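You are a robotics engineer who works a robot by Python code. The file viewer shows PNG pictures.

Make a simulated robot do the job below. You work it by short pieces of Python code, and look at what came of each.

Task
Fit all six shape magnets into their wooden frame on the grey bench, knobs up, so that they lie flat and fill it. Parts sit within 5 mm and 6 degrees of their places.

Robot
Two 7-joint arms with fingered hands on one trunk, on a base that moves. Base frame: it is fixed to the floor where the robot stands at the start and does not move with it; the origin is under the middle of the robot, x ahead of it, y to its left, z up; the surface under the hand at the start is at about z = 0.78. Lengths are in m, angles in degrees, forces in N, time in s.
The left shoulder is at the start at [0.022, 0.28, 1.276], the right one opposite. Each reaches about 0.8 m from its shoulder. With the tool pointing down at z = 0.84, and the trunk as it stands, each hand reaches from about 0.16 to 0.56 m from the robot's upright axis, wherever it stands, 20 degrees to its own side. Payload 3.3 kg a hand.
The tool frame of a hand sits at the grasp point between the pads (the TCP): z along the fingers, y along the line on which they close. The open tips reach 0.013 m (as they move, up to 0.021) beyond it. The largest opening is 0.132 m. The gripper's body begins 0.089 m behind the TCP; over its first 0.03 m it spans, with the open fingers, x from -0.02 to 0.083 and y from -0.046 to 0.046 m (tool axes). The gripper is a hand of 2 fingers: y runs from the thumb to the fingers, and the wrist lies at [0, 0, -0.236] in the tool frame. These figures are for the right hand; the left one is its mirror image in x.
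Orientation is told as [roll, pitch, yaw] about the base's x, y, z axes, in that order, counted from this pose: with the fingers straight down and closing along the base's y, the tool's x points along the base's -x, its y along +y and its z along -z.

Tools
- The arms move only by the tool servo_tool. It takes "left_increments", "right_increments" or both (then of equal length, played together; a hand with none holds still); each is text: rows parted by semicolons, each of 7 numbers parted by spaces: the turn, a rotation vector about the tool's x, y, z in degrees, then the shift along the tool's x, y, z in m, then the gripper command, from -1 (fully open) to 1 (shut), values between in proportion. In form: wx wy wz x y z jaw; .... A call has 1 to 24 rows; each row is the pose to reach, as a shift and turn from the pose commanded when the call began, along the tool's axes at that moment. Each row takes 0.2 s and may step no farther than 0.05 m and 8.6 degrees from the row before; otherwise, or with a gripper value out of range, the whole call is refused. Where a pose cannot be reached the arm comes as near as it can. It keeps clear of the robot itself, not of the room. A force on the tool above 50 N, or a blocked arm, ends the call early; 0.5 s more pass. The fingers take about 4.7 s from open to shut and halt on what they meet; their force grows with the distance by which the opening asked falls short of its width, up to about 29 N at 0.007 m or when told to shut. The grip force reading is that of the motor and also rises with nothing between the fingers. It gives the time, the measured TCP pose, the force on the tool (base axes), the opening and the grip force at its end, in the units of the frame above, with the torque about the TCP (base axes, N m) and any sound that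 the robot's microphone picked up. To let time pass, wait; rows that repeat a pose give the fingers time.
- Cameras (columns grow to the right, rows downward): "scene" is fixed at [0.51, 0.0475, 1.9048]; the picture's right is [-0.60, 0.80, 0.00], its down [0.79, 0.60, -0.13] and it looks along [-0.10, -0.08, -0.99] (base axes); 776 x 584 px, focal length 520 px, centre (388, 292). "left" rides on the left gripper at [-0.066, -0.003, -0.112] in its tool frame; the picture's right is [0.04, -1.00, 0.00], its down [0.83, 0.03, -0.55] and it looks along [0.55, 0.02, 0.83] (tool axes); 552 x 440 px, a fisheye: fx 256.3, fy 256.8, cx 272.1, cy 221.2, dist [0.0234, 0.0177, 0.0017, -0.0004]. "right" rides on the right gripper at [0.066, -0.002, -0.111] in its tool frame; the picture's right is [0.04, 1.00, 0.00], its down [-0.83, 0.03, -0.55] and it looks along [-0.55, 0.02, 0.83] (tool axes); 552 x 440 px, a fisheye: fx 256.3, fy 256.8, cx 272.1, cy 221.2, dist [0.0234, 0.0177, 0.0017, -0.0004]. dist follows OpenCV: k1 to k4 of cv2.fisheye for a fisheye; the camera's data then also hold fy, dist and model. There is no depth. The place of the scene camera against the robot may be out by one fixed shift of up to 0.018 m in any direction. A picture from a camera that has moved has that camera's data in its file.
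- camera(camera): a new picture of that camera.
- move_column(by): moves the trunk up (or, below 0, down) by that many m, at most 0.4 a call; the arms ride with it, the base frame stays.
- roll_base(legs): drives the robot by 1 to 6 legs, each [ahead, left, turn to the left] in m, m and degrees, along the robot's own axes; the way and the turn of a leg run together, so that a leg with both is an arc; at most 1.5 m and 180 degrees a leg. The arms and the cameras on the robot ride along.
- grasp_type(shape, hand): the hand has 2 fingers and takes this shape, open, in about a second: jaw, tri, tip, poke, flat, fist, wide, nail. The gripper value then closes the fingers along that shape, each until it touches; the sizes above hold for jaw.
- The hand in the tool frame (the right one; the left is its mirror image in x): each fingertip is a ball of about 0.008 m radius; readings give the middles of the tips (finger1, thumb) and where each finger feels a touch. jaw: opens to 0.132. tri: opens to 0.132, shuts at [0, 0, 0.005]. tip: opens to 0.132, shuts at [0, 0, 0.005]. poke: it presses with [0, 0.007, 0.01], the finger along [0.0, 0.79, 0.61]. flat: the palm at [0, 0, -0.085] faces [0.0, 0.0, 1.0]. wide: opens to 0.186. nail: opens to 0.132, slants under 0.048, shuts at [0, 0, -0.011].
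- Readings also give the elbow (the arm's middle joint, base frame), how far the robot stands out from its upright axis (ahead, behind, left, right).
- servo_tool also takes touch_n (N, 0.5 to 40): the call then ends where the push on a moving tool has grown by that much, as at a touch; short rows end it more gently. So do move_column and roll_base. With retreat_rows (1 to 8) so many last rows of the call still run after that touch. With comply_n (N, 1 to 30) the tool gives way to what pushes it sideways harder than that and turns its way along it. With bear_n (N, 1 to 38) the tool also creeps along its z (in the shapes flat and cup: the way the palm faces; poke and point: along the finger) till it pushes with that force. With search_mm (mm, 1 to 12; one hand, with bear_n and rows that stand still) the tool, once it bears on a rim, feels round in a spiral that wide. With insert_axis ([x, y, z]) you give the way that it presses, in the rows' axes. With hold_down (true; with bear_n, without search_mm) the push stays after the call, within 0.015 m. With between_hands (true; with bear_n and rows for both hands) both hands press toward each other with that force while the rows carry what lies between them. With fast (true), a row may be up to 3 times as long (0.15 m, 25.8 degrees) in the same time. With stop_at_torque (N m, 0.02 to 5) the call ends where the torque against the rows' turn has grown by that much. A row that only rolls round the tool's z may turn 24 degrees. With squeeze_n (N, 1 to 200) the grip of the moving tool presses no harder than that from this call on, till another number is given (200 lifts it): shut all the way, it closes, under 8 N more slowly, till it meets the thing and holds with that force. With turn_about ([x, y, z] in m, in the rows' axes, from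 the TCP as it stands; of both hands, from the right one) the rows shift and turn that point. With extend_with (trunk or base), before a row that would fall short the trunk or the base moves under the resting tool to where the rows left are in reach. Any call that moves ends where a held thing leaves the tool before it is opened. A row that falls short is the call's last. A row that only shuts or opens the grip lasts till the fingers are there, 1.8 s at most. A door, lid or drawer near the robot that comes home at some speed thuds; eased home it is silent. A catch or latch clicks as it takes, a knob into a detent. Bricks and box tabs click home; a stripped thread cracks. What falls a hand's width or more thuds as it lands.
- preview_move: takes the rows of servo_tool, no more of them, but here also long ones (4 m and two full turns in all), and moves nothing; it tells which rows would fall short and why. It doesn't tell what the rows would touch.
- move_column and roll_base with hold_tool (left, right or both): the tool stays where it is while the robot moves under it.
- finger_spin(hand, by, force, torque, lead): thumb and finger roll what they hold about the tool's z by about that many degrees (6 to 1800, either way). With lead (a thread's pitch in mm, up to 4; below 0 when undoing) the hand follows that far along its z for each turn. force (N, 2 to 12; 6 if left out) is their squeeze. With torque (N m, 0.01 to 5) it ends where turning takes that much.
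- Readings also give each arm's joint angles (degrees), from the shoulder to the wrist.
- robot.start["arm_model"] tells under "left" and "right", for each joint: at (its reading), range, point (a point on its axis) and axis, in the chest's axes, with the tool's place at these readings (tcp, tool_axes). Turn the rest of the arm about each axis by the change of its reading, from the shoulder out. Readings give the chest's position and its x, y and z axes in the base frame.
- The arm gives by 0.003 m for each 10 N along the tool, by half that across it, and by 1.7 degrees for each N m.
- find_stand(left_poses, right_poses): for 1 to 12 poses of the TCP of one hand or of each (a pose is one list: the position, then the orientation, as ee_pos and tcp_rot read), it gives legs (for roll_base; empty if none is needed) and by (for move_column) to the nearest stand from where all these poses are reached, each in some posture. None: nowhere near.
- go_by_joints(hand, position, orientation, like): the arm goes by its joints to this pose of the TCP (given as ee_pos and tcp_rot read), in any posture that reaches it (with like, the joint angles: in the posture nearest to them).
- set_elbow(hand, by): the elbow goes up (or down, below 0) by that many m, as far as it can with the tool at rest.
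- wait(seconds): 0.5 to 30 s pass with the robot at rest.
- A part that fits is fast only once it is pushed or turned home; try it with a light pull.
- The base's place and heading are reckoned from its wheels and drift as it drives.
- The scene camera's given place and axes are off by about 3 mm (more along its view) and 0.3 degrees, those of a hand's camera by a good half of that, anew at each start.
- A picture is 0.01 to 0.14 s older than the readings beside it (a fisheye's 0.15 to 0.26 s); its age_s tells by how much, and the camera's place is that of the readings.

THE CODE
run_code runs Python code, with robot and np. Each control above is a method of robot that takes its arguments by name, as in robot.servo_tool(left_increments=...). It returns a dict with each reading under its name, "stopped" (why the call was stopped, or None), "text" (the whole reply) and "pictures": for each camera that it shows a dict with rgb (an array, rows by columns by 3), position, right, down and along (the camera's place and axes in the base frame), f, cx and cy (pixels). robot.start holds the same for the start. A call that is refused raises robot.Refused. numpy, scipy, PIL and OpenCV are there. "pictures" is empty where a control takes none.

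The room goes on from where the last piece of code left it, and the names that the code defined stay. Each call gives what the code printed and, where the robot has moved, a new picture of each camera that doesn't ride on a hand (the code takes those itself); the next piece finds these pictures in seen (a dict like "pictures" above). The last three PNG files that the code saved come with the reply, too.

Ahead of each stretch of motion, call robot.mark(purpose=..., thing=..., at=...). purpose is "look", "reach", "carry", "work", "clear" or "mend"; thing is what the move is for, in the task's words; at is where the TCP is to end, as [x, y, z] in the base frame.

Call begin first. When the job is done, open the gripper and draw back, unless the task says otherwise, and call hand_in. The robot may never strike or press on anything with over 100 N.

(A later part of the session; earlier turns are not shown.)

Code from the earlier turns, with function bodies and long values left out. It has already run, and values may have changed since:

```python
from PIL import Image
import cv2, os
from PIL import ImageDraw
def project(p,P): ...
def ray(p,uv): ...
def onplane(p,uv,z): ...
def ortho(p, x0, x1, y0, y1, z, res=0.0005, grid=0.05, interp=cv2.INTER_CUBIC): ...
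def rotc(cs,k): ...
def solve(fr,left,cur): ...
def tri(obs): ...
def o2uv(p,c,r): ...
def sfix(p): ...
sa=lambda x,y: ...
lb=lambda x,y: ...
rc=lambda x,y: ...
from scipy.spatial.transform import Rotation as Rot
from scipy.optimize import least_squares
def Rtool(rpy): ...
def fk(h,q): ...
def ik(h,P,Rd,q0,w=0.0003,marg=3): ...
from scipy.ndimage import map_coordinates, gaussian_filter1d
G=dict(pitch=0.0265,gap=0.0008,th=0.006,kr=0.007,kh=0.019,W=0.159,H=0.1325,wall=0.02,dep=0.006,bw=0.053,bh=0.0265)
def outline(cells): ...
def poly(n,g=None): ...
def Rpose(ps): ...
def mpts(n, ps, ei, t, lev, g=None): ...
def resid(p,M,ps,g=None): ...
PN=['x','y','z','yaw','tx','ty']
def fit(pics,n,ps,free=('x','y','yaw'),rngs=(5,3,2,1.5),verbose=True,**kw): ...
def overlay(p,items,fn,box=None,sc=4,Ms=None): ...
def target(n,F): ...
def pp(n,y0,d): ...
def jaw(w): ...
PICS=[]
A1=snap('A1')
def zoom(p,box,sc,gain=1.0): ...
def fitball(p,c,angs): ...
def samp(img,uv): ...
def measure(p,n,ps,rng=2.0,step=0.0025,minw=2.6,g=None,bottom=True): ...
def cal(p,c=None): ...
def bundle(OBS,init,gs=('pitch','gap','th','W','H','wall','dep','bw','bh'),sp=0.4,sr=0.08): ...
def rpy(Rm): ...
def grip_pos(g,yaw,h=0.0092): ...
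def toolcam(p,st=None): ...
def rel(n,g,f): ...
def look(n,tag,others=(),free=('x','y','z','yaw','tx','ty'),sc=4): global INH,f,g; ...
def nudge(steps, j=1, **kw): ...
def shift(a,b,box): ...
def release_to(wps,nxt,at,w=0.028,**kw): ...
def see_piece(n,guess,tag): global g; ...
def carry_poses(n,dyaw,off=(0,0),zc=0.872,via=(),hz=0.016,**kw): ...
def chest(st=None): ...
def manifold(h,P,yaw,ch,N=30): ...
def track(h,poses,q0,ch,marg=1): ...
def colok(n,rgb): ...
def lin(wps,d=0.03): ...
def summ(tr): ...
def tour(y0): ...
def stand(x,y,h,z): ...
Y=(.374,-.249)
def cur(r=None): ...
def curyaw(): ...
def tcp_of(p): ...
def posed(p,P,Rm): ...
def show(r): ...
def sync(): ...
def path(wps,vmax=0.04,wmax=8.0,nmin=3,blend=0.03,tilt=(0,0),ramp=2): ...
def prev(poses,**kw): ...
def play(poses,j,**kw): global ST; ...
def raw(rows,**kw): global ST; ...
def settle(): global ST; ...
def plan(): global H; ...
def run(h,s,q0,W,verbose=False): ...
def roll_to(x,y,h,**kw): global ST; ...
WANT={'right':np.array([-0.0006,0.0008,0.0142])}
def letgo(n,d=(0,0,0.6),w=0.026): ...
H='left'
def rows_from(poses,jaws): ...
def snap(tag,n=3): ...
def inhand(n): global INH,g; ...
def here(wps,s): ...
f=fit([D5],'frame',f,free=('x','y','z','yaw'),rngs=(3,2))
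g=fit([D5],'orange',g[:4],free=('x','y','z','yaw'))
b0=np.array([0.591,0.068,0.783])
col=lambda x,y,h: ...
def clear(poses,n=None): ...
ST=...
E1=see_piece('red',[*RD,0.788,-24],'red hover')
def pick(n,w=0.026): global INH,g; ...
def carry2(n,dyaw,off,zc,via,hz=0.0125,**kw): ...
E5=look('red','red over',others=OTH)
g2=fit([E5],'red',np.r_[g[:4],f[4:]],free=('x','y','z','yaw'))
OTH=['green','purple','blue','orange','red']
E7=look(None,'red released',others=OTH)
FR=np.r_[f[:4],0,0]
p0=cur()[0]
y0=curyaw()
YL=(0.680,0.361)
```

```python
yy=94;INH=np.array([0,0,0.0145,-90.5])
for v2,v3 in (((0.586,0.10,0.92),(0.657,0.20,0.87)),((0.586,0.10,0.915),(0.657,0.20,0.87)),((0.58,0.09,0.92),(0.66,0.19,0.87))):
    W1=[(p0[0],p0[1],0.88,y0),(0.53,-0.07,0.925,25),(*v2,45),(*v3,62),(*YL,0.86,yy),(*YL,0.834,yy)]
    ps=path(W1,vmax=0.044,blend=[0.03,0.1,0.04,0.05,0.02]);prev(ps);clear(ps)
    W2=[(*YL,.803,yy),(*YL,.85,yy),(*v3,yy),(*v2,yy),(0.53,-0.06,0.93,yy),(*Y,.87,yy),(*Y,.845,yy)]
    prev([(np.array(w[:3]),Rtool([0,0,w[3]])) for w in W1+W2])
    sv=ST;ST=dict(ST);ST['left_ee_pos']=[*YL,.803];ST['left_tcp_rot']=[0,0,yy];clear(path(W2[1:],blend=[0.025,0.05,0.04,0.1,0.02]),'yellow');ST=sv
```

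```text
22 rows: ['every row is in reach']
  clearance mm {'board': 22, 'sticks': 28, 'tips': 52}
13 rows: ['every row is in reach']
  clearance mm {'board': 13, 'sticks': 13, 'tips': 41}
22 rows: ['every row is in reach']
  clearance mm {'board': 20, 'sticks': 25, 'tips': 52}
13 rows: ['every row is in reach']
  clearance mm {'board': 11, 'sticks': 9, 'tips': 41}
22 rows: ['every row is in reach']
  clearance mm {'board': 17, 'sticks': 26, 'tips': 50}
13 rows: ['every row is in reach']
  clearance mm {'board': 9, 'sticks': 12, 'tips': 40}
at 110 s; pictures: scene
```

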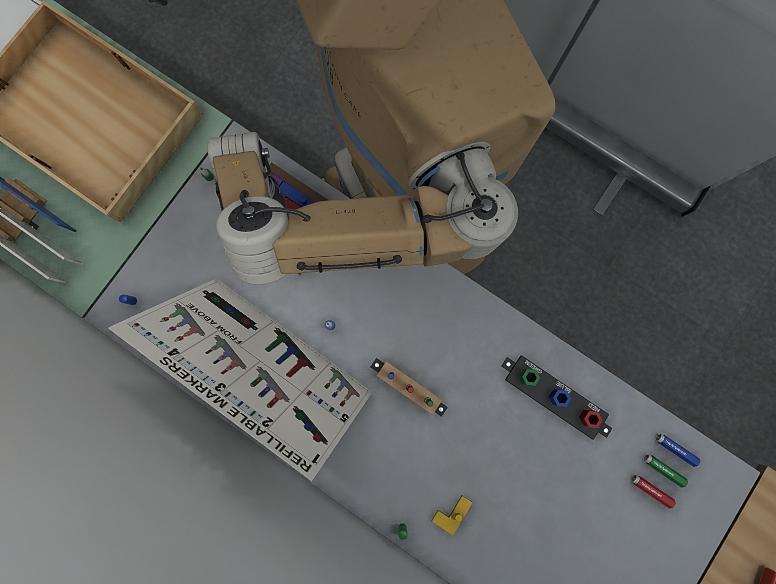

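```python
def drawob(p):
    im=Image.fromarray(p['rgb']).resize((1104,880),Image.BICUBIC);d=ImageDraw.Draw(im)
    t=np.linspace(0,1,30)[:,None];e1=np.array([0.148,0.007,0.261]);e2=np.array([0.015,-0.42,0])
    for X in (b0+t*e1,b0+t*e2,b0+e1+t*e2,b0+e2+t*e1,col(.531,.169,.88),col(.533,.122,.88),col(.535,.075,.88)):
        d.line([tuple(x) for x in project(p,X)*2+0.5],fill='cyan')
    return im
drawob(E1).save('a.png');drawob(A1).save('b.png')
```

```text
at 110 s; pictures: a.png, b.png
```

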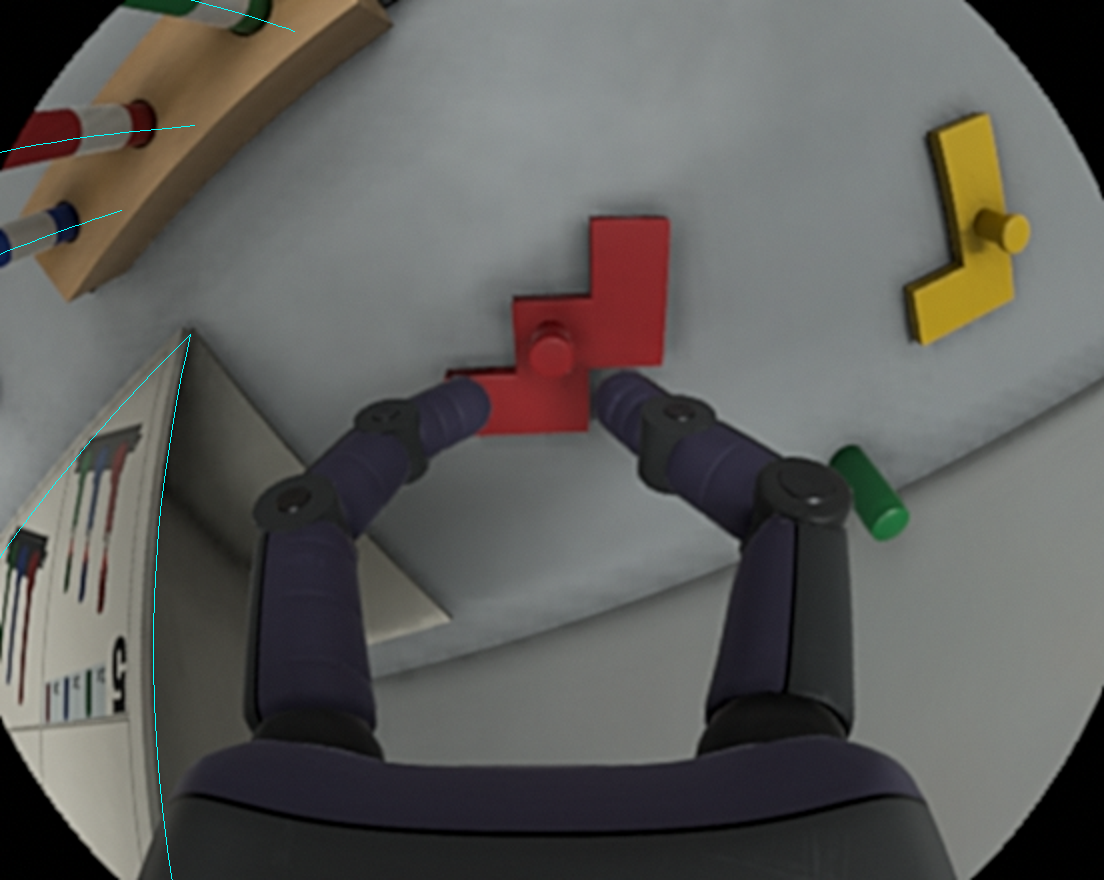

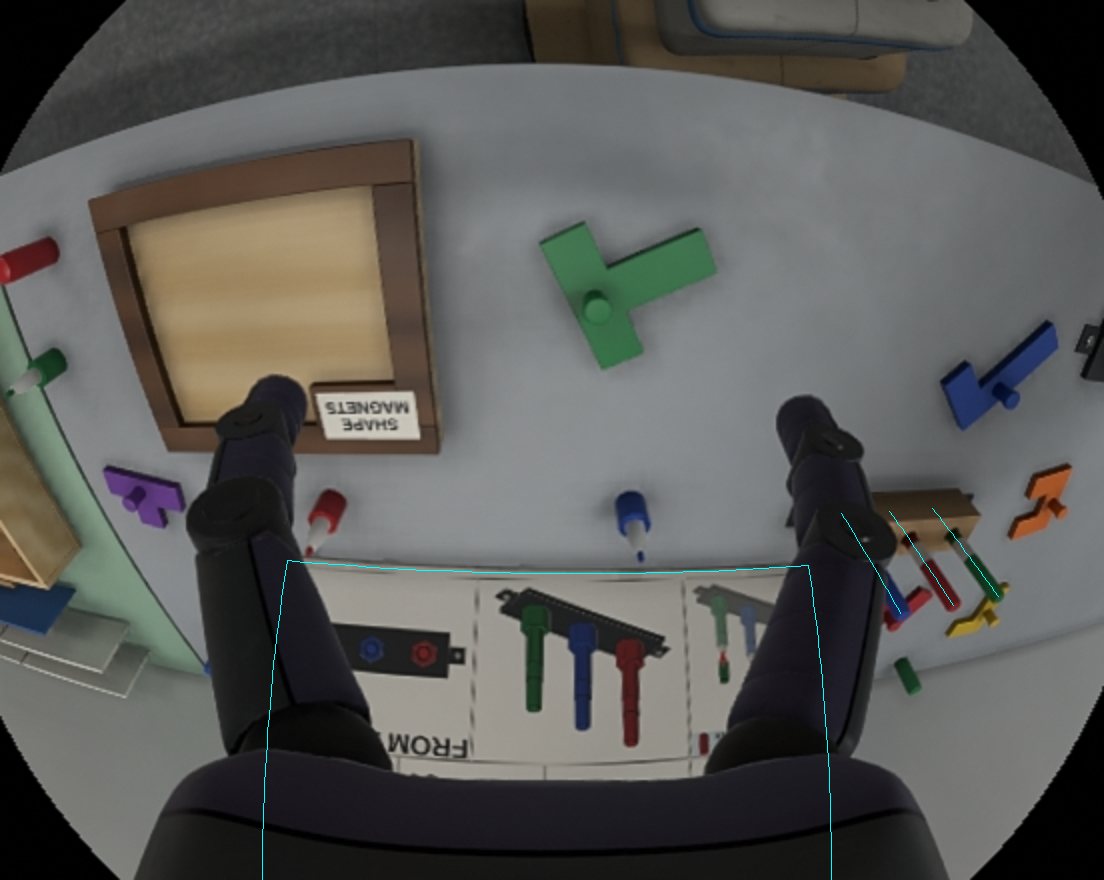

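```python
for v2,v3 in (((0.582,0.108,0.923),(0.655,0.21,0.87)),((0.586,0.10,0.92),(0.657,0.20,0.87))):
    W1=[(p0[0],p0[1],0.88,y0),(0.525,-0.07,0.927,25),(*v2,42),(*v3,60),(*YL,0.86,yy),(*YL,0.834,yy)]
    ps=path(W1,vmax=0.042,blend=[0.03,0.1,0.04,0.05,0.02]);clear(ps)
    if prev(ps):break
robot.mark(purpose='reach',thing='yellow shape magnet',at=[*YL,0.804])
play(ps,jaw(0.026));settle()
F1=see_piece('yellow',[0.682,0.360,0.788,3.6],'yellow hover')
```

```text
clearance mm {'board': 30, 'sticks': 28, 'tips': 53}
23 rows: ['every row is in reach']
23 rows: ['every row is in reach']
t 115.0 stopped None | pos [0.6827, 0.3608, 0.8318] rot [0.3, 0.1, 93.6] F [0.1, -0.6, 0.3] w 0.0249 gf 0.0
  q [79.1, 68.5, -130.6, 23.8, -58.4, 43.4, -88.4] tips [[-0.0005, 0.0217, 0.0047], [-0.0003, -0.0208, 0.0049]] touch None chest [0.1396, -0.1966, 1.2219]
  mean force [-0.07, -0.12, -0.01]
yellow pose [0.6826 0.3604 0.7876] [3.78 0.   0.  ] {} N 81 px 0.25 sd [0.06 0.09 0.22 0.11]
  in tool [-0.0001  0.0019  0.0434] -89.88
at 115 s; pictures: scene, a.png, b.png
```

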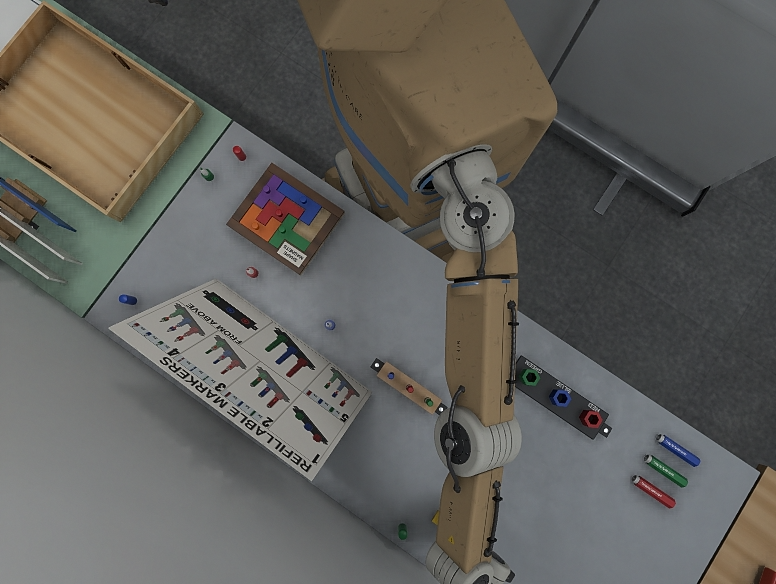

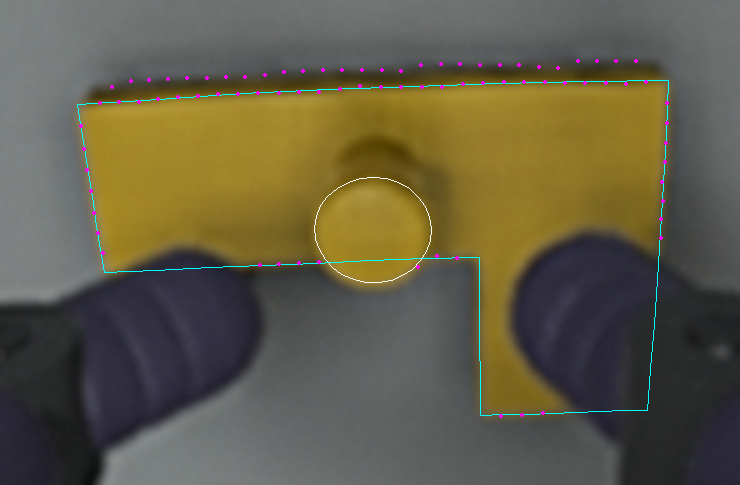

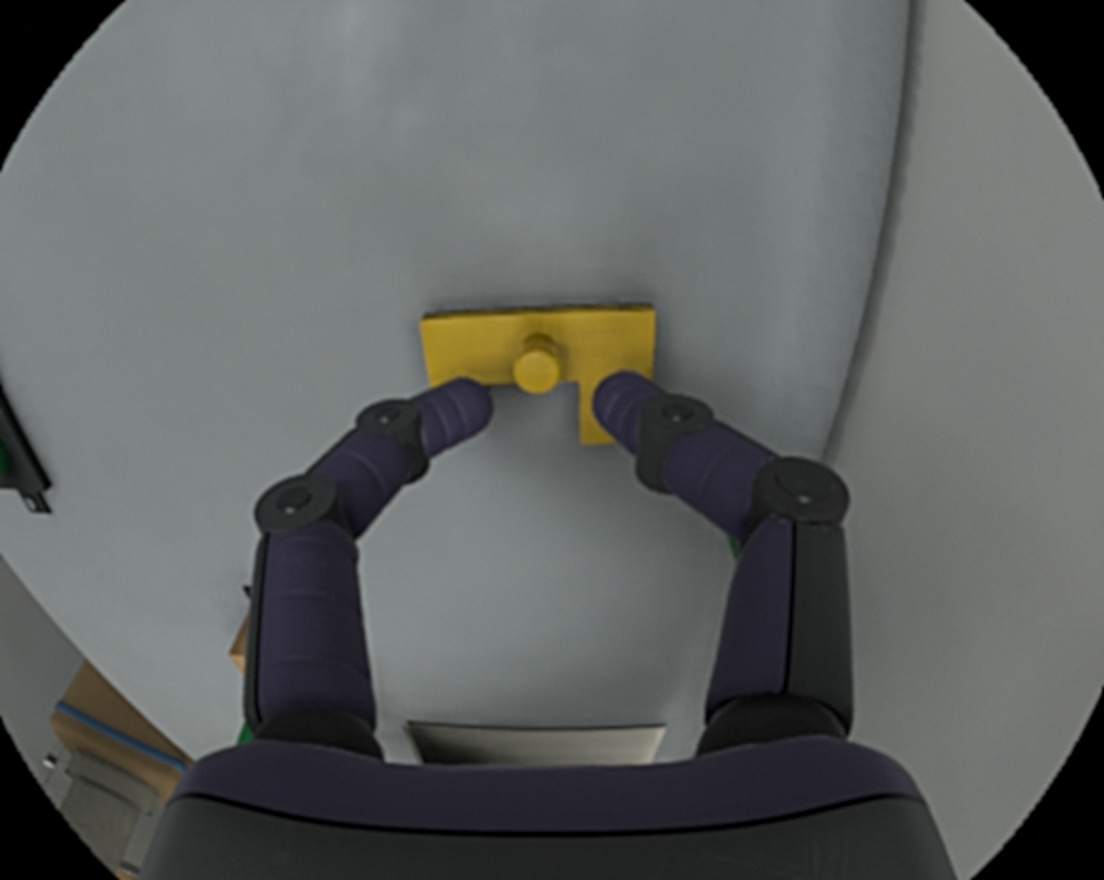

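```python
ST=robot.move_column(by=-0.022);show(ST);sync()
F2=see_piece('yellow',g[:4],'yellow lower')
WANT['left']=np.array([0.0002,0.0,0.0155])
def pick2(n,w=0.026):
    global g
    P,Rm=tcp_of(PICS[-1]);d=Rm.T@(g[:3]-P)-WANT[H];j=jaw(w);print('  to go',(d*1e3).round(1))
    d[2]=min(d[2],0.0434-0.022-0.0155+0.0005)
    P0,R0_=cur();assert prev([(P0+R0_@d,R0_)])
    raw([[0,0,0,d[0],d[1],d[2]*.6,j],[0,0,0,*d,j]],touch_n=4);settle()
    p=snap(n+' around');g=fit([p],n,g,free=('x','y','z','yaw'));P,Rm=tcp_of(p);e=Rm.T@(g[:3]-P)-WANT[H];print('  off',(e*1e3).round(1))
    assert abs(e).max()<0.005
    e=np.where(abs(e)>[0.0013,0.0018,0.0012],e*0.7,0)
    raw(([[0,0,0,*e,j]] if e.any() else [])+[[0,0,0,*e,1]],squeeze_n=12);sync();inhand(n)
pick2('yellow')
```

```text
t 116.4 stopped None | pos [0.683, 0.3603, 0.8101] rot [0.3, 0.1, 93.6] F [-0.4, 0.4, 0.4] w 0.0249 gf 0.3
  q [79.5, 68.7, -130.2, 23.7, -58.7, 43.2, -88.8] tips [[-0.0005, 0.0217, 0.0047], [-0.0003, -0.0208, 0.0049]] touch None chest [0.1416, -0.198, 1.1999]
yellow pose [0.6804 0.3597 0.7879] [3.78 0.   0.  ] {} N 73 px 0.19 sd [0.07 0.08 0.18 0.07]
  in tool [0.0012 0.0021 0.0217] -89.8
  to go [1.  2.1 6.2]
1 rows: ['every row is in reach']
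t 117.3 stopped None | pos [0.6816, 0.361, 0.8033] rot [0.3, 0.1, 93.6] F [0.2, -0.6, -0.7] w 0.0249 gf 0.2
  q [78.3, 69.5, -127.6, 25.4, -58.4, 41.0, -88.6] tips [[-0.0005, 0.0217, 0.0047], [-0.0003, -0.0208, 0.0049]] touch None chest [0.1417, -0.198, 1.1999]
  mean force [-0.07, 0.03, -0.23]
yellow pose [0.6819 0.3599 0.787 ] [3.69 0.   0.  ] {} N 76 px 0.22 sd [0.06 0.08 0.17 0.08]
  off [-1.  -1.2 -0.2]
t 119.6 stopped None | pos [0.6805, 0.3584, 0.8034] rot [0.3, 0.0, 93.8] F [-1.1, 0.3, -0.4] w 0.0094 gf 11.8
  q [79.0, 70.5, -125.7, 27.1, -59.7, 38.5, -89.3] tips [[-0.0009, 0.011, 0.0045], [-0.0002, -0.0121, 0.0036]] touch [[0.0, 0.0058, 0.004], [-0.0017, -0.0067, 0.0027]] chest [0.1417, -0.198, 1.1999]
yellow pose [0.6801 0.3593 0.7892] [5.03 0.   0.  ] {} N 67 px 0.16 sd [0.04 0.06 0.13 0.05]
  INH [ -0.0009  -0.0002   0.0139 -88.5912]
at 120 s; pictures: scene, b.png, a.png
```

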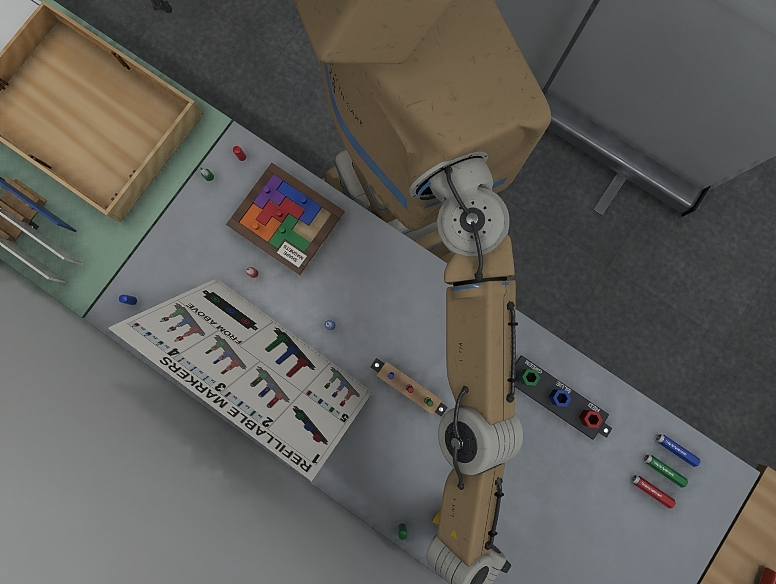

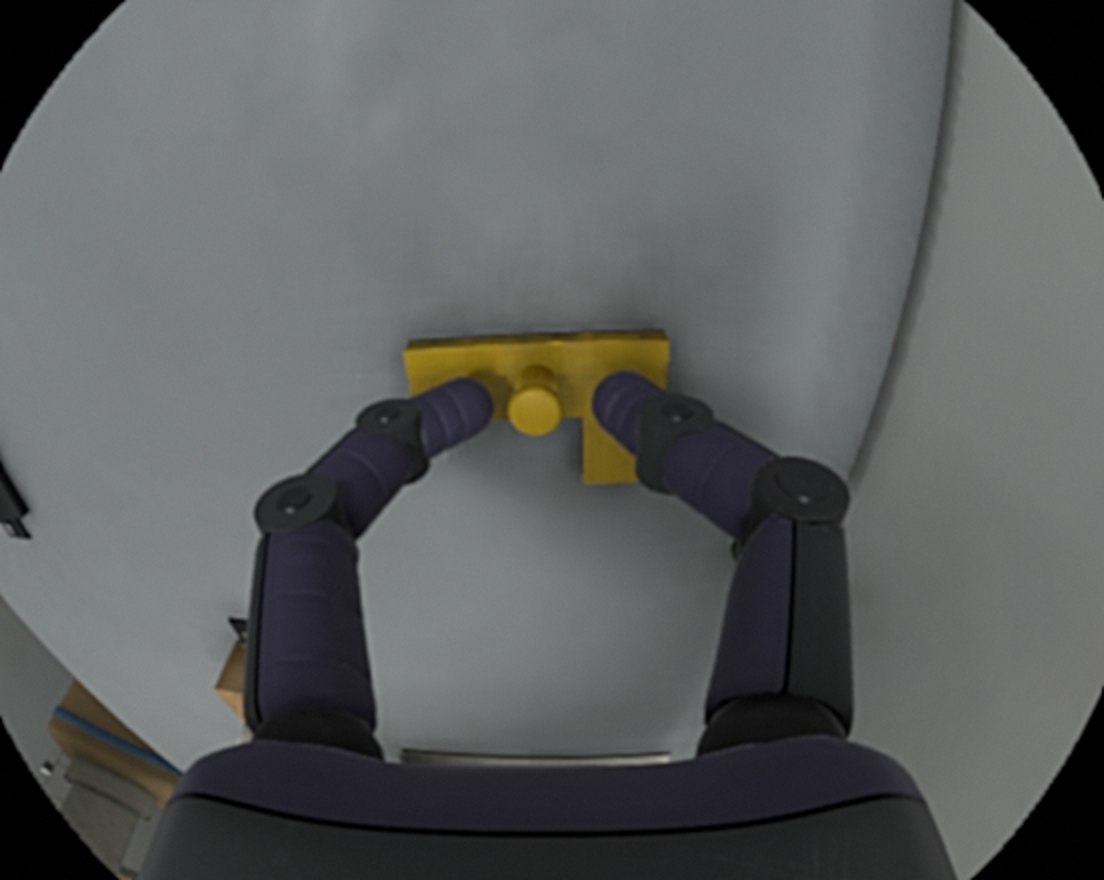

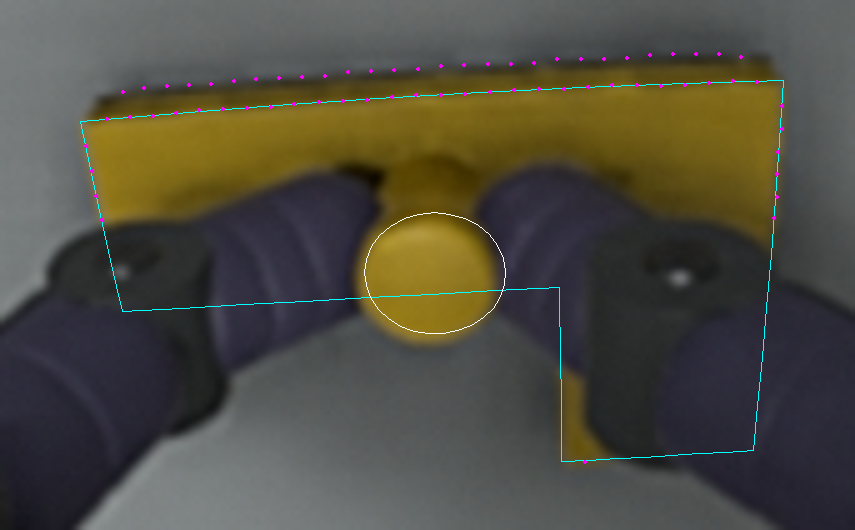

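```python
T=target('yellow',FR)
robot.mark(purpose='carry',thing='yellow shape magnet',at=[float(T[0]),float(T[1]),0.815])
ST=robot.move_column(by=0.08);show(ST);sync()
def carry3(n,via,off=(0,0),hz=0.03,**kw):
    T=target(n,FR);y1=T[3]-INH[3];q=T[:3]+Rpose(FR)@np.array([off[0]*1e-3,off[1]*1e-3,0])-Rtool([0,0,y1])@INH[:3]
    return path([(*v,y1) for v in via]+[(q[0],q[1],0.875,y1),(q[0],q[1],q[2]+hz,y1)],**kw)
ok=False
for via in ([(0.645,0.22,0.92),(0.575,0.08,0.955),(0.52,-0.05,0.95)],[(0.655,0.21,0.915),(0.585,0.09,0.95),(0.52,-0.05,0.95)],[(0.657,0.2,0.90),(0.586,0.09,0.94),(0.52,-0.05,0.94)]):
    ps=carry3('yellow',via,off=(0,0.4),hz=0.026,vmax=0.042,blend=[0.06,0.06,0.08,0.02]);clear(ps,'yellow')
    if prev(ps) and prev(ps+[(ps[-1][0]-[0,0,0.028],ps[-1][1])]):ok=True;break
assert ok
play(ps,1);settle()
F5=look('yellow','yellow high',others=OTH)
g2=fit([F5],'yellow',np.r_[g[:4],f[4:]],free=('x','y','z','yaw'));rel('yellow',g2,f)
```

```text
t 121.2 stopped None | pos [0.6801, 0.3582, 0.8821] rot [0.4, 0.1, 93.6] F [-1.1, -0.2, -0.3] w 0.0094 gf 12.1
  q [76.6, 68.9, -126.5, 24.6, -59.0, 40.9, -88.9] tips [[-0.0009, 0.011, 0.0045], [-0.0002, -0.0121, 0.0036]] touch [[0.0001, 0.0061, 0.0038], [-0.001, -0.0069, 0.0038]] chest [0.1396, -0.1951, 1.2809]
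  clearance mm {'board': 31, 'sticks': 43, 'tips': 54}
20 rows: ['every row is in reach']
21 rows: ['every row is in reach']
20 rows: ['every row is in reach']
t 126.4 stopped None | pos [0.3766, -0.2475, 0.8408] rot [-0.3, -0.2, 91.4] F [0.1, 0.5, -1.0] w 0.0094 gf 12.2
  q [81.7, -3.0, -115.7, 107.0, -68.5, -15.8, 48.8] tips [[-0.0009, 0.011, 0.0045], [-0.0002, -0.0121, 0.0036]] touch [[0.0002, 0.0059, 0.0038], [-0.0015, -0.0073, 0.0041]] chest [0.1388, -0.1994, 1.2802]
  mean force [0.42, 0.06, -0.33]
frame pose [ 0.4001 -0.3083  0.8006] [ 2.3   0.33 -0.02] {} N 207 px 0.18 sd [0.04 0.07 0.04 0.02 0.02 0.06]
yellow pose [ 0.3772 -0.2438  0.827 ] [ 3.47 -3.43 -1.01] {} N 40 px 0.19 sd [0.27 0.13 0.16 0.53 1.84 1.44]
  in tool [-0.0032 -0.0001  0.0132] -87.85
  yellow off its place (frame axes, mm): [ 5.49  0.99 26.4 ] yaw 1.17 tilt [-3.76 -0.99]
green pose [ 0.4257 -0.2936  0.8007] [-87.54   0.33  -0.02] {} N 39 px 0.11 sd [0.06 0.04 0.07]
  green off its place (frame axes, mm): [0.33 0.73 0.08] yaw 0.15 tilt [0. 0.]
purple pose [ 0.3761 -0.3753  0.8002] [92.44  0.33 -0.02] {} N 73 px 0.24 sd [0.07 0.1  0.16]
  purple off its place (frame axes, mm): [-0.85 -1.5  -0.37] yaw 0.13 tilt [0. 0.]
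blue pose [ 0.3473 -0.2998  0.8006] [92.62  0.33 -0.02] {} N 33 px 0.13 sd [0.05 0.11 0.07]
  blue off its place (frame axes, mm): [-0.81 -2.35  0.06] yaw 0.32 tilt [0. 0.]
orange pose [ 0.4543 -0.3442  0.8004] [-88.21   0.33  -0.02] {} N 36 px 0.2 sd [0.07 0.17 0.39]
  orange off its place (frame axes, mm): [ 1.08  0.58 -0.19] yaw -0.51 tilt [0. 0.]
red pose [ 0.4009 -0.3212  0.8005] [-178.05    0.33   -0.02] {} N 78 px 0.27 sd [0.06 0.08 0.14]
  red off its place (frame axes, mm): [ 0.24 -0.07 -0.07] yaw -0.35 tilt [0. 0.]
yellow pose [ 0.3774 -0.2435  0.8268] [ 3.22  0.33 -0.02] {} N 41 px 0.24 sd [0.06 0.09 0.2  0.13]
  yellow off its place (frame axes, mm): [ 5.69  1.22 26.22] yaw 0.92 tilt [0. 0.]
at 127 s; pictures: scene, a.png
```

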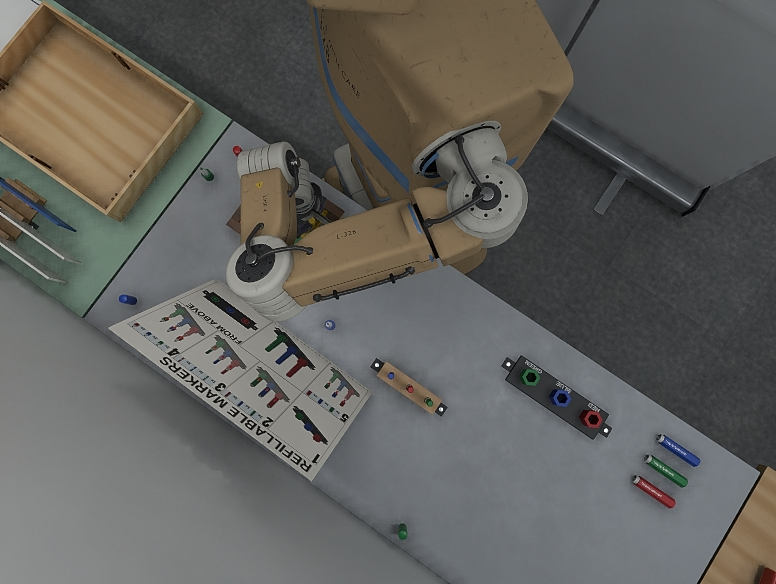

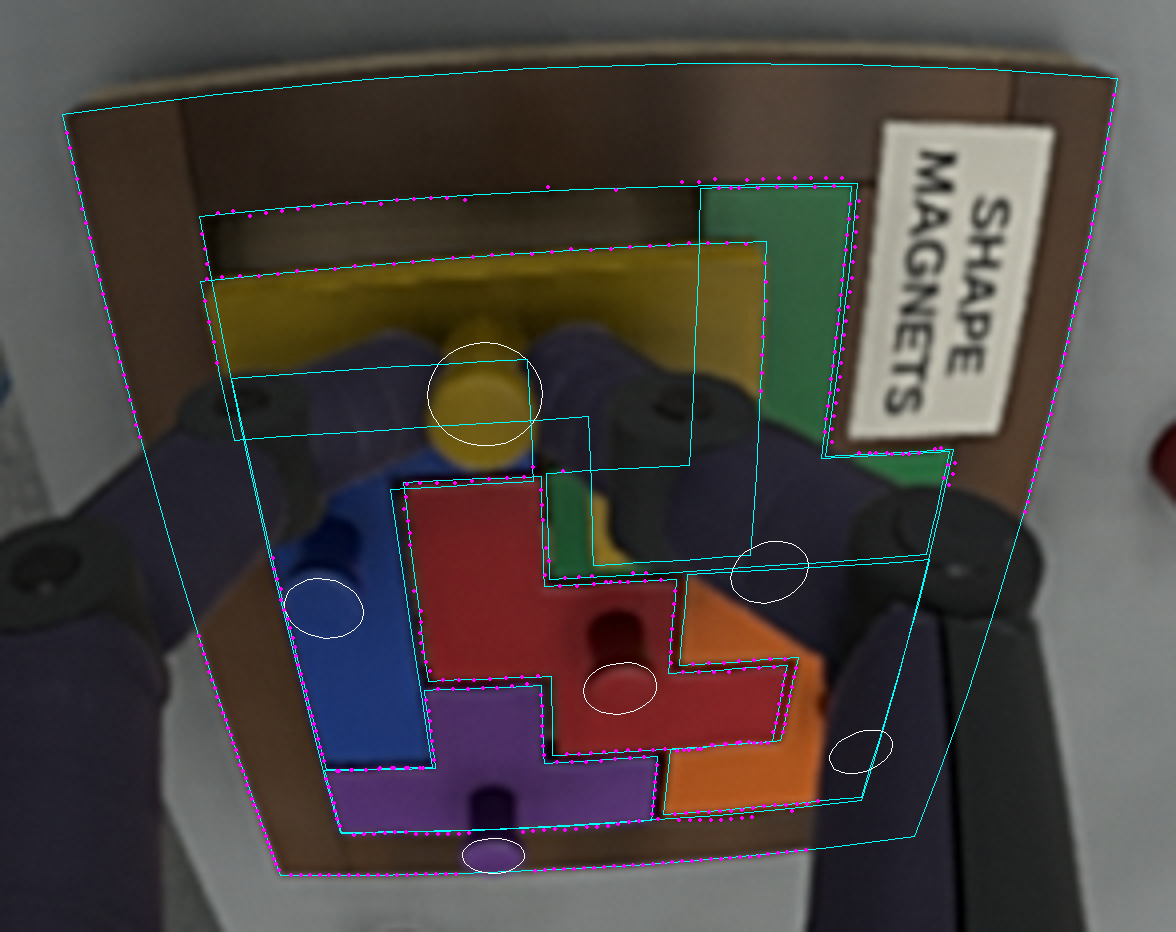

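```python
FR=np.r_[f[:4],0,0]
Fa=[p for p in PICS if p['tag']=='yellow around'][-1];Fg=[p for p in PICS if p['tag']=='yellow gripped'][-1]
def bright(p,k):
    q=dict(p);q['rgb']=np.clip(p['rgb']*float(k),0,255).astype(np.uint8);return q
ims=[]
for p,inh,k in ((Fa,[-0.0008,-0.0012,0.0153,-89.9],1.3),(Fg,[-0.0009,-0.0002,0.0139,-88.6],1.3),(F5,[-0.0009,-0.0002,0.0139,-88.3],2.0)):
    P,Rm=tcp_of(p);e=rpy(Rm);pb=bright(p,k);g0=np.r_[P+Rm@np.array(inh[:3]),e[2]+inh[3]]
    for fr in (('x','y','z','yaw','tx','ty'),('x','y','z','yaw')):
        q=fit([pb],'yellow',g0,free=fr,rngs=(2,1.5,1.5));print('   in tool',(Rm.T@(q[:3]-P)).round(4),round(q[3]-e[2],2))
    overlay(pb,[('yellow',q)],'t.png',box=(195,150,355,260),sc=6,Ms=fit.Ms);ims.append(np.array(Image.open('t.png')))
rel('yellow',q,f)
Image.fromarray(np.concatenate(ims,0)).save('a.png');os.remove('t.png')
```

```text
yellow pose [0.6819 0.3598 0.7868] [ 3.83 -0.28 -0.23] {} N 75 px 0.22 sd [0.21 0.08 0.19 0.51 0.4  1.22]
   in tool [-0.0007 -0.0012  0.0155] -89.77
yellow pose [0.6819 0.3599 0.787 ] [3.69 0.   0.  ] {} N 76 px 0.2 sd [0.05 0.07 0.15 0.07]
   in tool [-0.0008 -0.0012  0.0153] -89.92
yellow pose [0.6799 0.3593 0.7893] [ 5.42  0.08 -0.94] {} N 68 px 0.17 sd [0.16 0.06 0.14 0.35 0.28 0.85]
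   in tool [-0.001  -0.0001  0.0138] -88.2
yellow pose [0.6801 0.3593 0.7892] [5.03 0.   0.  ] {} N 68 px 0.17 sd [0.04 0.06 0.13 0.06]
   in tool [-0.0009 -0.0002  0.0139] -88.59
yellow pose [ 0.3767 -0.2453  0.8275] [ 4.4  -0.52 -3.99] {} N 52 px 0.23 sd [0.22 0.1  0.24 0.45 0.47 1.12]
   in tool [-0.0017  0.0004  0.0127] -86.93
yellow pose [ 0.3775 -0.2455  0.8269] [3.02 0.   0.  ] {} N 49 px 0.29 sd [0.07 0.11 0.24 0.16]
   in tool [-0.0015 -0.0004  0.0132] -88.31
  yellow off its place (frame axes, mm): [ 5.73 -0.73 26.35] yaw 0.72 tilt [-0.33  0.02]
at 127 s; pictures: a.png
```

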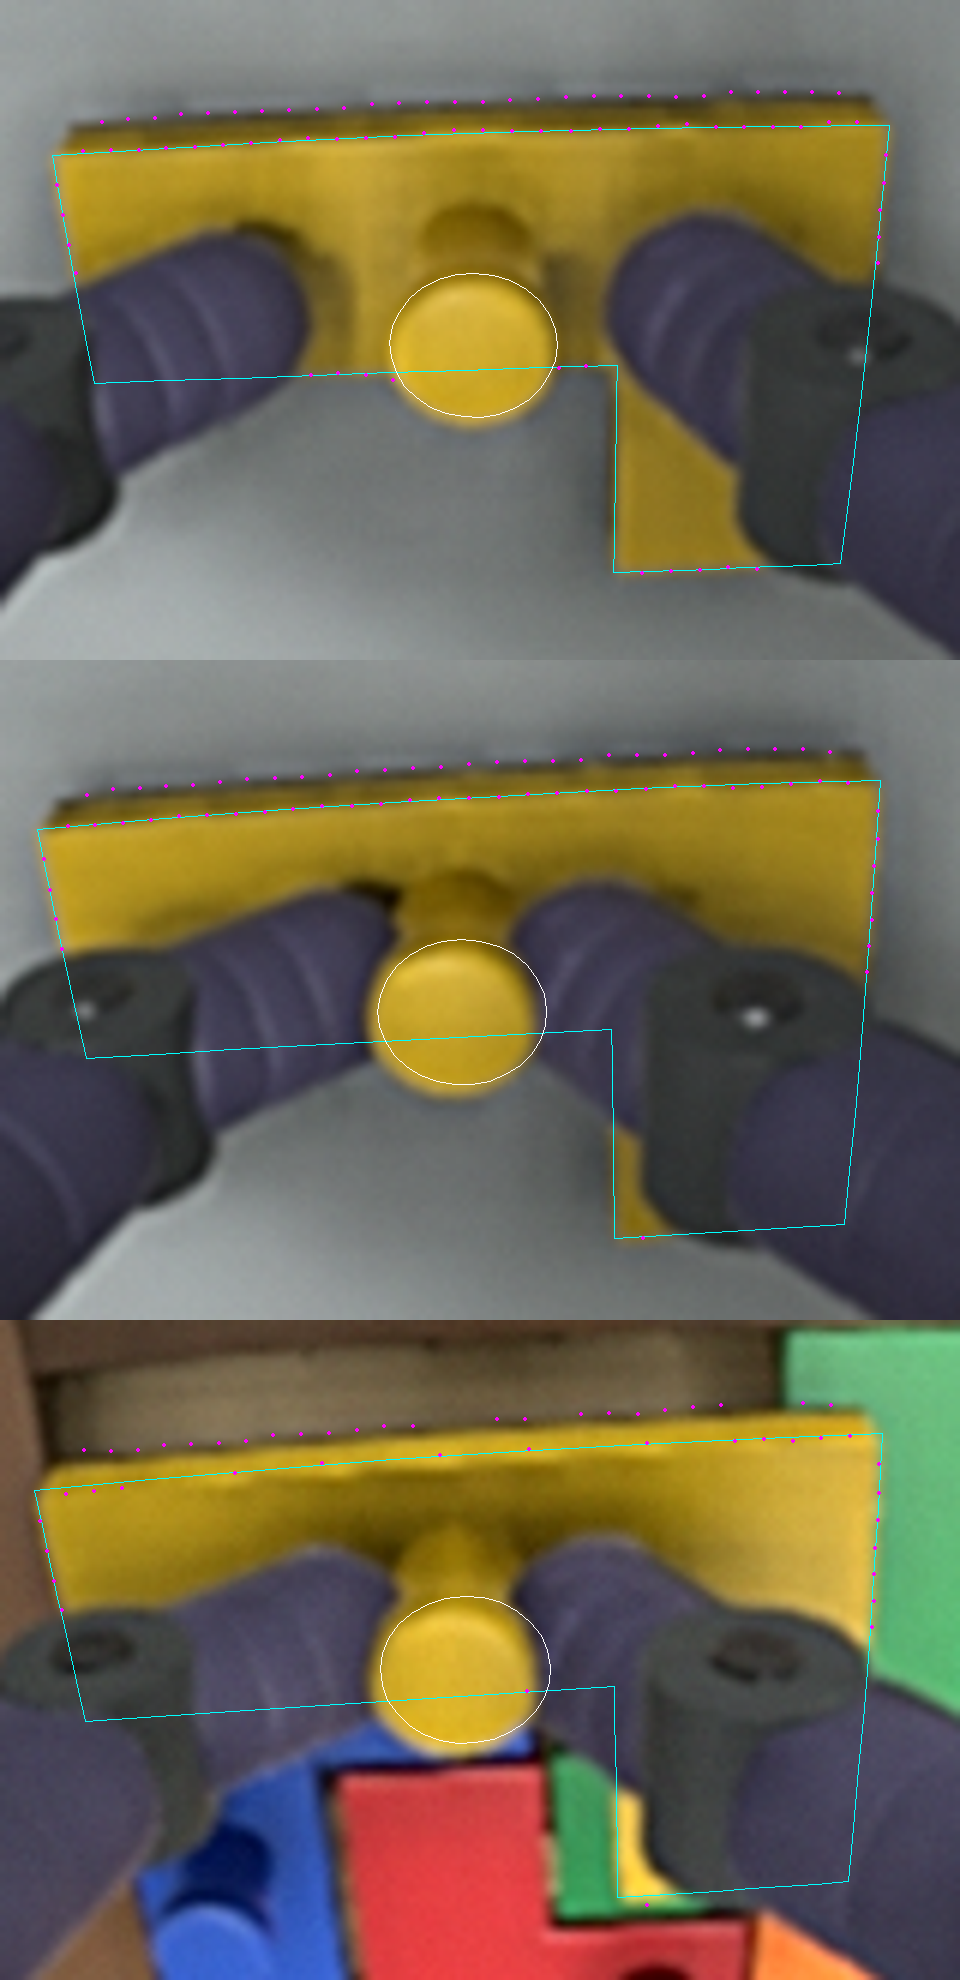

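```python
YP=dict(dm=0.0045,kh=0.018,kr=0.007,gp=0.00055)
def ypts(ps,y):
    g_=dict(G);g_['gap']=y['gp'];V=poly('yellow',g_);X0,X1=V[:,0].min(),V[:,0].max();Y0,Y1=V[:,1].min(),V[:,1].max();xi=G['pitch']/2+y['gp']
    P=[];N=[]
    for x in np.linspace(-0.034,0.034,24):P.append([x,Y1,-y['dm']]);N.append([0,1,0])
    for v in np.linspace(-0.001,0.009,5):P.append([X0,v,0]);N.append([-1,0,0])
    for v in np.linspace(-0.005,0.009,7):P.append([X1,v,0]);N.append([1,0,0])
    for v in np.linspace(-0.036,-0.029,4):P.append([xi,v,0]);N.append([-1,0,0])
    for x in np.linspace(0.0148,0.0168,4):P.append([x,Y0,0]);N.append([0,-1,0])
    for a in np.radians(np.arange(180,361,10)):P.append([y['kr']*np.cos(a),y['kr']*np.sin(a),y['kh']]);N.append([np.cos(a),np.sin(a),0])
    Rm=Rpose(ps);return np.array(P)@Rm.T+ps[:3],np.array(N,float)@Rm.T
def yfit(p,ps,free):
    ps=np.array(ps,float);y=dict(YP);sc=np.array([1 if k in('yaw','tx','ty') else 1e-3 for k in free]);img=p['rgb'].astype(np.float32)
    def unp(x):
        q=ps.copy();yy=dict(y)
        for k,v in zip(free,x*sc):
            if k in PN:q[PN.index(k)]+=v
            else:yy[k]+=v
        return q,yy
    for r in (3.5,2.5,2):
        P,N=ypts(ps,y);u=project(p,P);tu=project(p,P+np.cross(Rpose(ps)[:,2],N)*1e-4)-u;tu/=np.linalg.norm(tu,axis=1)[:,None]
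        nu=np.c_[tu[:,1],-tu[:,0]];nu*=np.sign(((project(p,P+N*1e-4)-u)*nu).sum(1))[:,None]
        s=np.arange(-r-2,r+2.01,0.1);pr=samp(img,u[:,None]+s[None,:,None]*nu[:,None]);ye=pr[...,0]-pr[...,2]
        gr=gaussian_filter1d(ye,6,axis=1,order=1);gr[:,abs(s)>r]=0;m=u+nu*s[gr.argmin(1)][:,None]
        so=least_squares(lambda x:((project(p,ypts(*unp(x))[0])-m)*nu).sum(1),np.zeros(len(free)),loss='soft_l1',f_scale=0.3);ps,y=unp(so.x)
    sg=1.48*np.median(abs(so.fun));P,Rm=tcp_of(p)
    print('yellow',ps[:3].round(4),ps[3:].round(2),'px %.2f'%sg,'sd',(np.sqrt(np.diag(np.linalg.pinv(so.jac.T@so.jac)))*sg).round(2),'in tool',(Rm.T@(ps[:3]-P)).round(4),round(ps[3]-rpy(Rm)[2],2));return ps,y
qa,YP=yfit(Fa,[0.6819,0.3599,0.787,3.69,0.3,0],('x','yaw','dm','kh','kr','gp'));print(YP)
yfit(F2,[0.6804,0.3597,0.7879,3.78,0,0],PN);yfit(Fg,[0.6801,0.3593,0.7892,5.03,0,0],PN)
g,_=yfit(F5,[0.377,-0.2455,0.827,3.8,0,-2],PN);d,a=rel('yellow',g,f)
f2=fit([bright(F5,1.5)],'frame',f,free=PN,rngs=(2,1.5));rel('yellow',g,f2)
```

```text
yellow [0.6818 0.3599 0.787 ] [3.77 0.3  0.  ] px 0.15 sd [0.02 0.05 0.08 0.1  0.05 0.03] in tool [-0.0008 -0.0011  0.0153] -89.83
{'dm': np.float64(0.005717049999434184), 'kh': np.float64(0.01757661581734707), 'kr': np.float64(0.006803335196937322), 'gp': np.float64(0.0005270002931044623)}
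yellow [0.6803 0.3596 0.788 ] [ 3.95  0.26 -0.29] px 0.16 sd [0.02 0.05 0.08 0.07 0.1  0.09] in tool [0.0012 0.0022 0.0216] -89.63
yellow [0.6798 0.3594 0.7895] [ 5.76  0.59 -1.86] px 0.16 sd [0.02 0.05 0.09 0.06 0.11 0.09] in tool [-0.0011  0.0001  0.0136] -87.86
yellow [ 0.3771 -0.2458  0.8269] [ 3.96  0.25 -2.21] px 0.15 sd [0.02 0.04 0.08 0.06 0.1  0.09] in tool [-0.0012  0.0001  0.0133] -87.36
  yellow off its place (frame axes, mm): [ 5.28 -1.02 26.31] yaw 1.66 tilt [-0.07 -2.19]
frame pose [ 0.4001 -0.3082  0.8006] [ 2.3   0.32 -0.01] {} N 214 px 0.17 sd [0.04 0.05 0.04 0.02 0.02 0.06]
  yellow off its place (frame axes, mm): [ 5.26 -1.05 26.31] yaw 1.66 tilt [-0.07 -2.2 ]
at 127 s; pictures: none, as the robot has not moved
```

```python
def bring(g,f,off,fr,level=True,**kw):
    # move the held piece from pose g to its place + off (mm); fr: (lateral share, vertical share) per row
    P,Rm=tcp_of(PICS[-1]);T=target('yellow',f);T[4:]=f[4:] if level else g[4:];goal=T[:3]+Rpose(f)@np.array(off)*1e-3
    dR=Rot.from_matrix(Rpose(T)@Rpose(g).T);w=Rm.T@dR.as_rotvec(degrees=True);d=Rm.T@(goal-dR.as_matrix()@(g[:3]-P)-P)
    raw([[*(w*a),d[0]*a,d[1]*a,d[2]*b,1] for a,b in fr],**kw);settle()
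def ylook(tag):
    global g,YIN
    p=look(None,tag,others=OTH);P,Rm=tcp_of(p);M=Rm@YIN[1];z=M[:,2]
    g0=np.r_[P+Rm@YIN[0],np.degrees(np.arctan2(M[1,0],M[0,0])),np.degrees(-z[1]),np.degrees(z[0])]
    g,_=yfit(p,g0,PN);YIN=(Rm.T@(g[:3]-P),Rm.T@Rpose(g));rel('yellow',g,f)
    overlay(bright(p,1.5),[('frame',f),('yellow',g)],'a.png',sc=4);return p
P,Rm=tcp_of(F5);YIN=(Rm.T@(g[:3]-P),Rm.T@Rpose(g))
bring(g,f,(0.2,0.35,9.8),[(.5,.15),(1,.45),(1,.8),(1,1)],touch_n=4)
F6=ylook('yellow over')
```

```text
t 128.1 stopped None | pos [0.3715, -0.2455, 0.8245] rot [1.8, -0.2, 89.6] F [-0.2, -0.5, -0.6] w 0.0094 gf 11.7
  q [79.3, -1.9, -117.0, 104.6, -65.6, -16.1, 43.2] tips [[-0.0009, 0.011, 0.0045], [-0.0002, -0.0121, 0.0036]] touch [[0.0005, 0.0056, 0.0039], [-0.0006, -0.0061, 0.0037]] chest [0.1388, -0.1994, 1.2802]
  mean force [-0.24, -0.23, -0.49]
frame pose [ 0.4005 -0.3097  0.8006] [ 2.39  0.28 -0.08] {} N 259 px 0.17 sd [0.05 0.02 0.02 0.02 0.02 0.06]
green pose [ 0.426  -0.2951  0.8007] [-87.83   0.28  -0.08] {} N 36 px 0.17 sd [0.12 0.06 0.15]
  green off its place (frame axes, mm): [0.22 0.67 0.1 ] yaw -0.21 tilt [0. 0.]
purple pose [ 0.3768 -0.3772  0.8002] [92.19  0.28 -0.08] {} N 73 px 0.3 sd [0.08 0.17 0.22]
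  purple off its place (frame axes, mm): [-0.73 -1.94 -0.34] yaw -0.20 tilt [0. 0.]
blue pose [ 0.3477 -0.3006  0.8006] [92.89  0.28 -0.08] {} N 46 px 0.25 sd [0.08 0.14 0.14]
  blue off its place (frame axes, mm): [-0.81 -1.56 -0.01] yaw 0.50 tilt [0. 0.]
orange pose [ 0.4521 -0.3458  0.8005] [-88.55   0.28  -0.08] {} N 24 px 0.16 sd [16.44  0.43  0.55]
  orange off its place (frame axes, mm): [-1.62  0.51 -0.11] yaw -0.93 tilt [0. 0.]
red pose [ 0.4016 -0.3228  0.8005] [-178.15    0.28   -0.08] {} N 68 px 0.25 sd [0.06 0.07 0.2 ]
  red off its place (frame axes, mm): [ 0.54 -0.24 -0.06] yaw -0.53 tilt [0. 0.]
yellow [ 0.3716 -0.2446  0.8116] [ 2.23  0.53 -0.02] px 0.34 sd [0.05 0.11 0.22 0.16 0.32 0.24] in tool [-0.0017  0.0001  0.0125] -87.32
  yellow off its place (frame axes, mm): [-0.38  1.85 10.98] yaw -0.15 tilt [0.25 0.06]
at 129 s; pictures: scene, a.png
```

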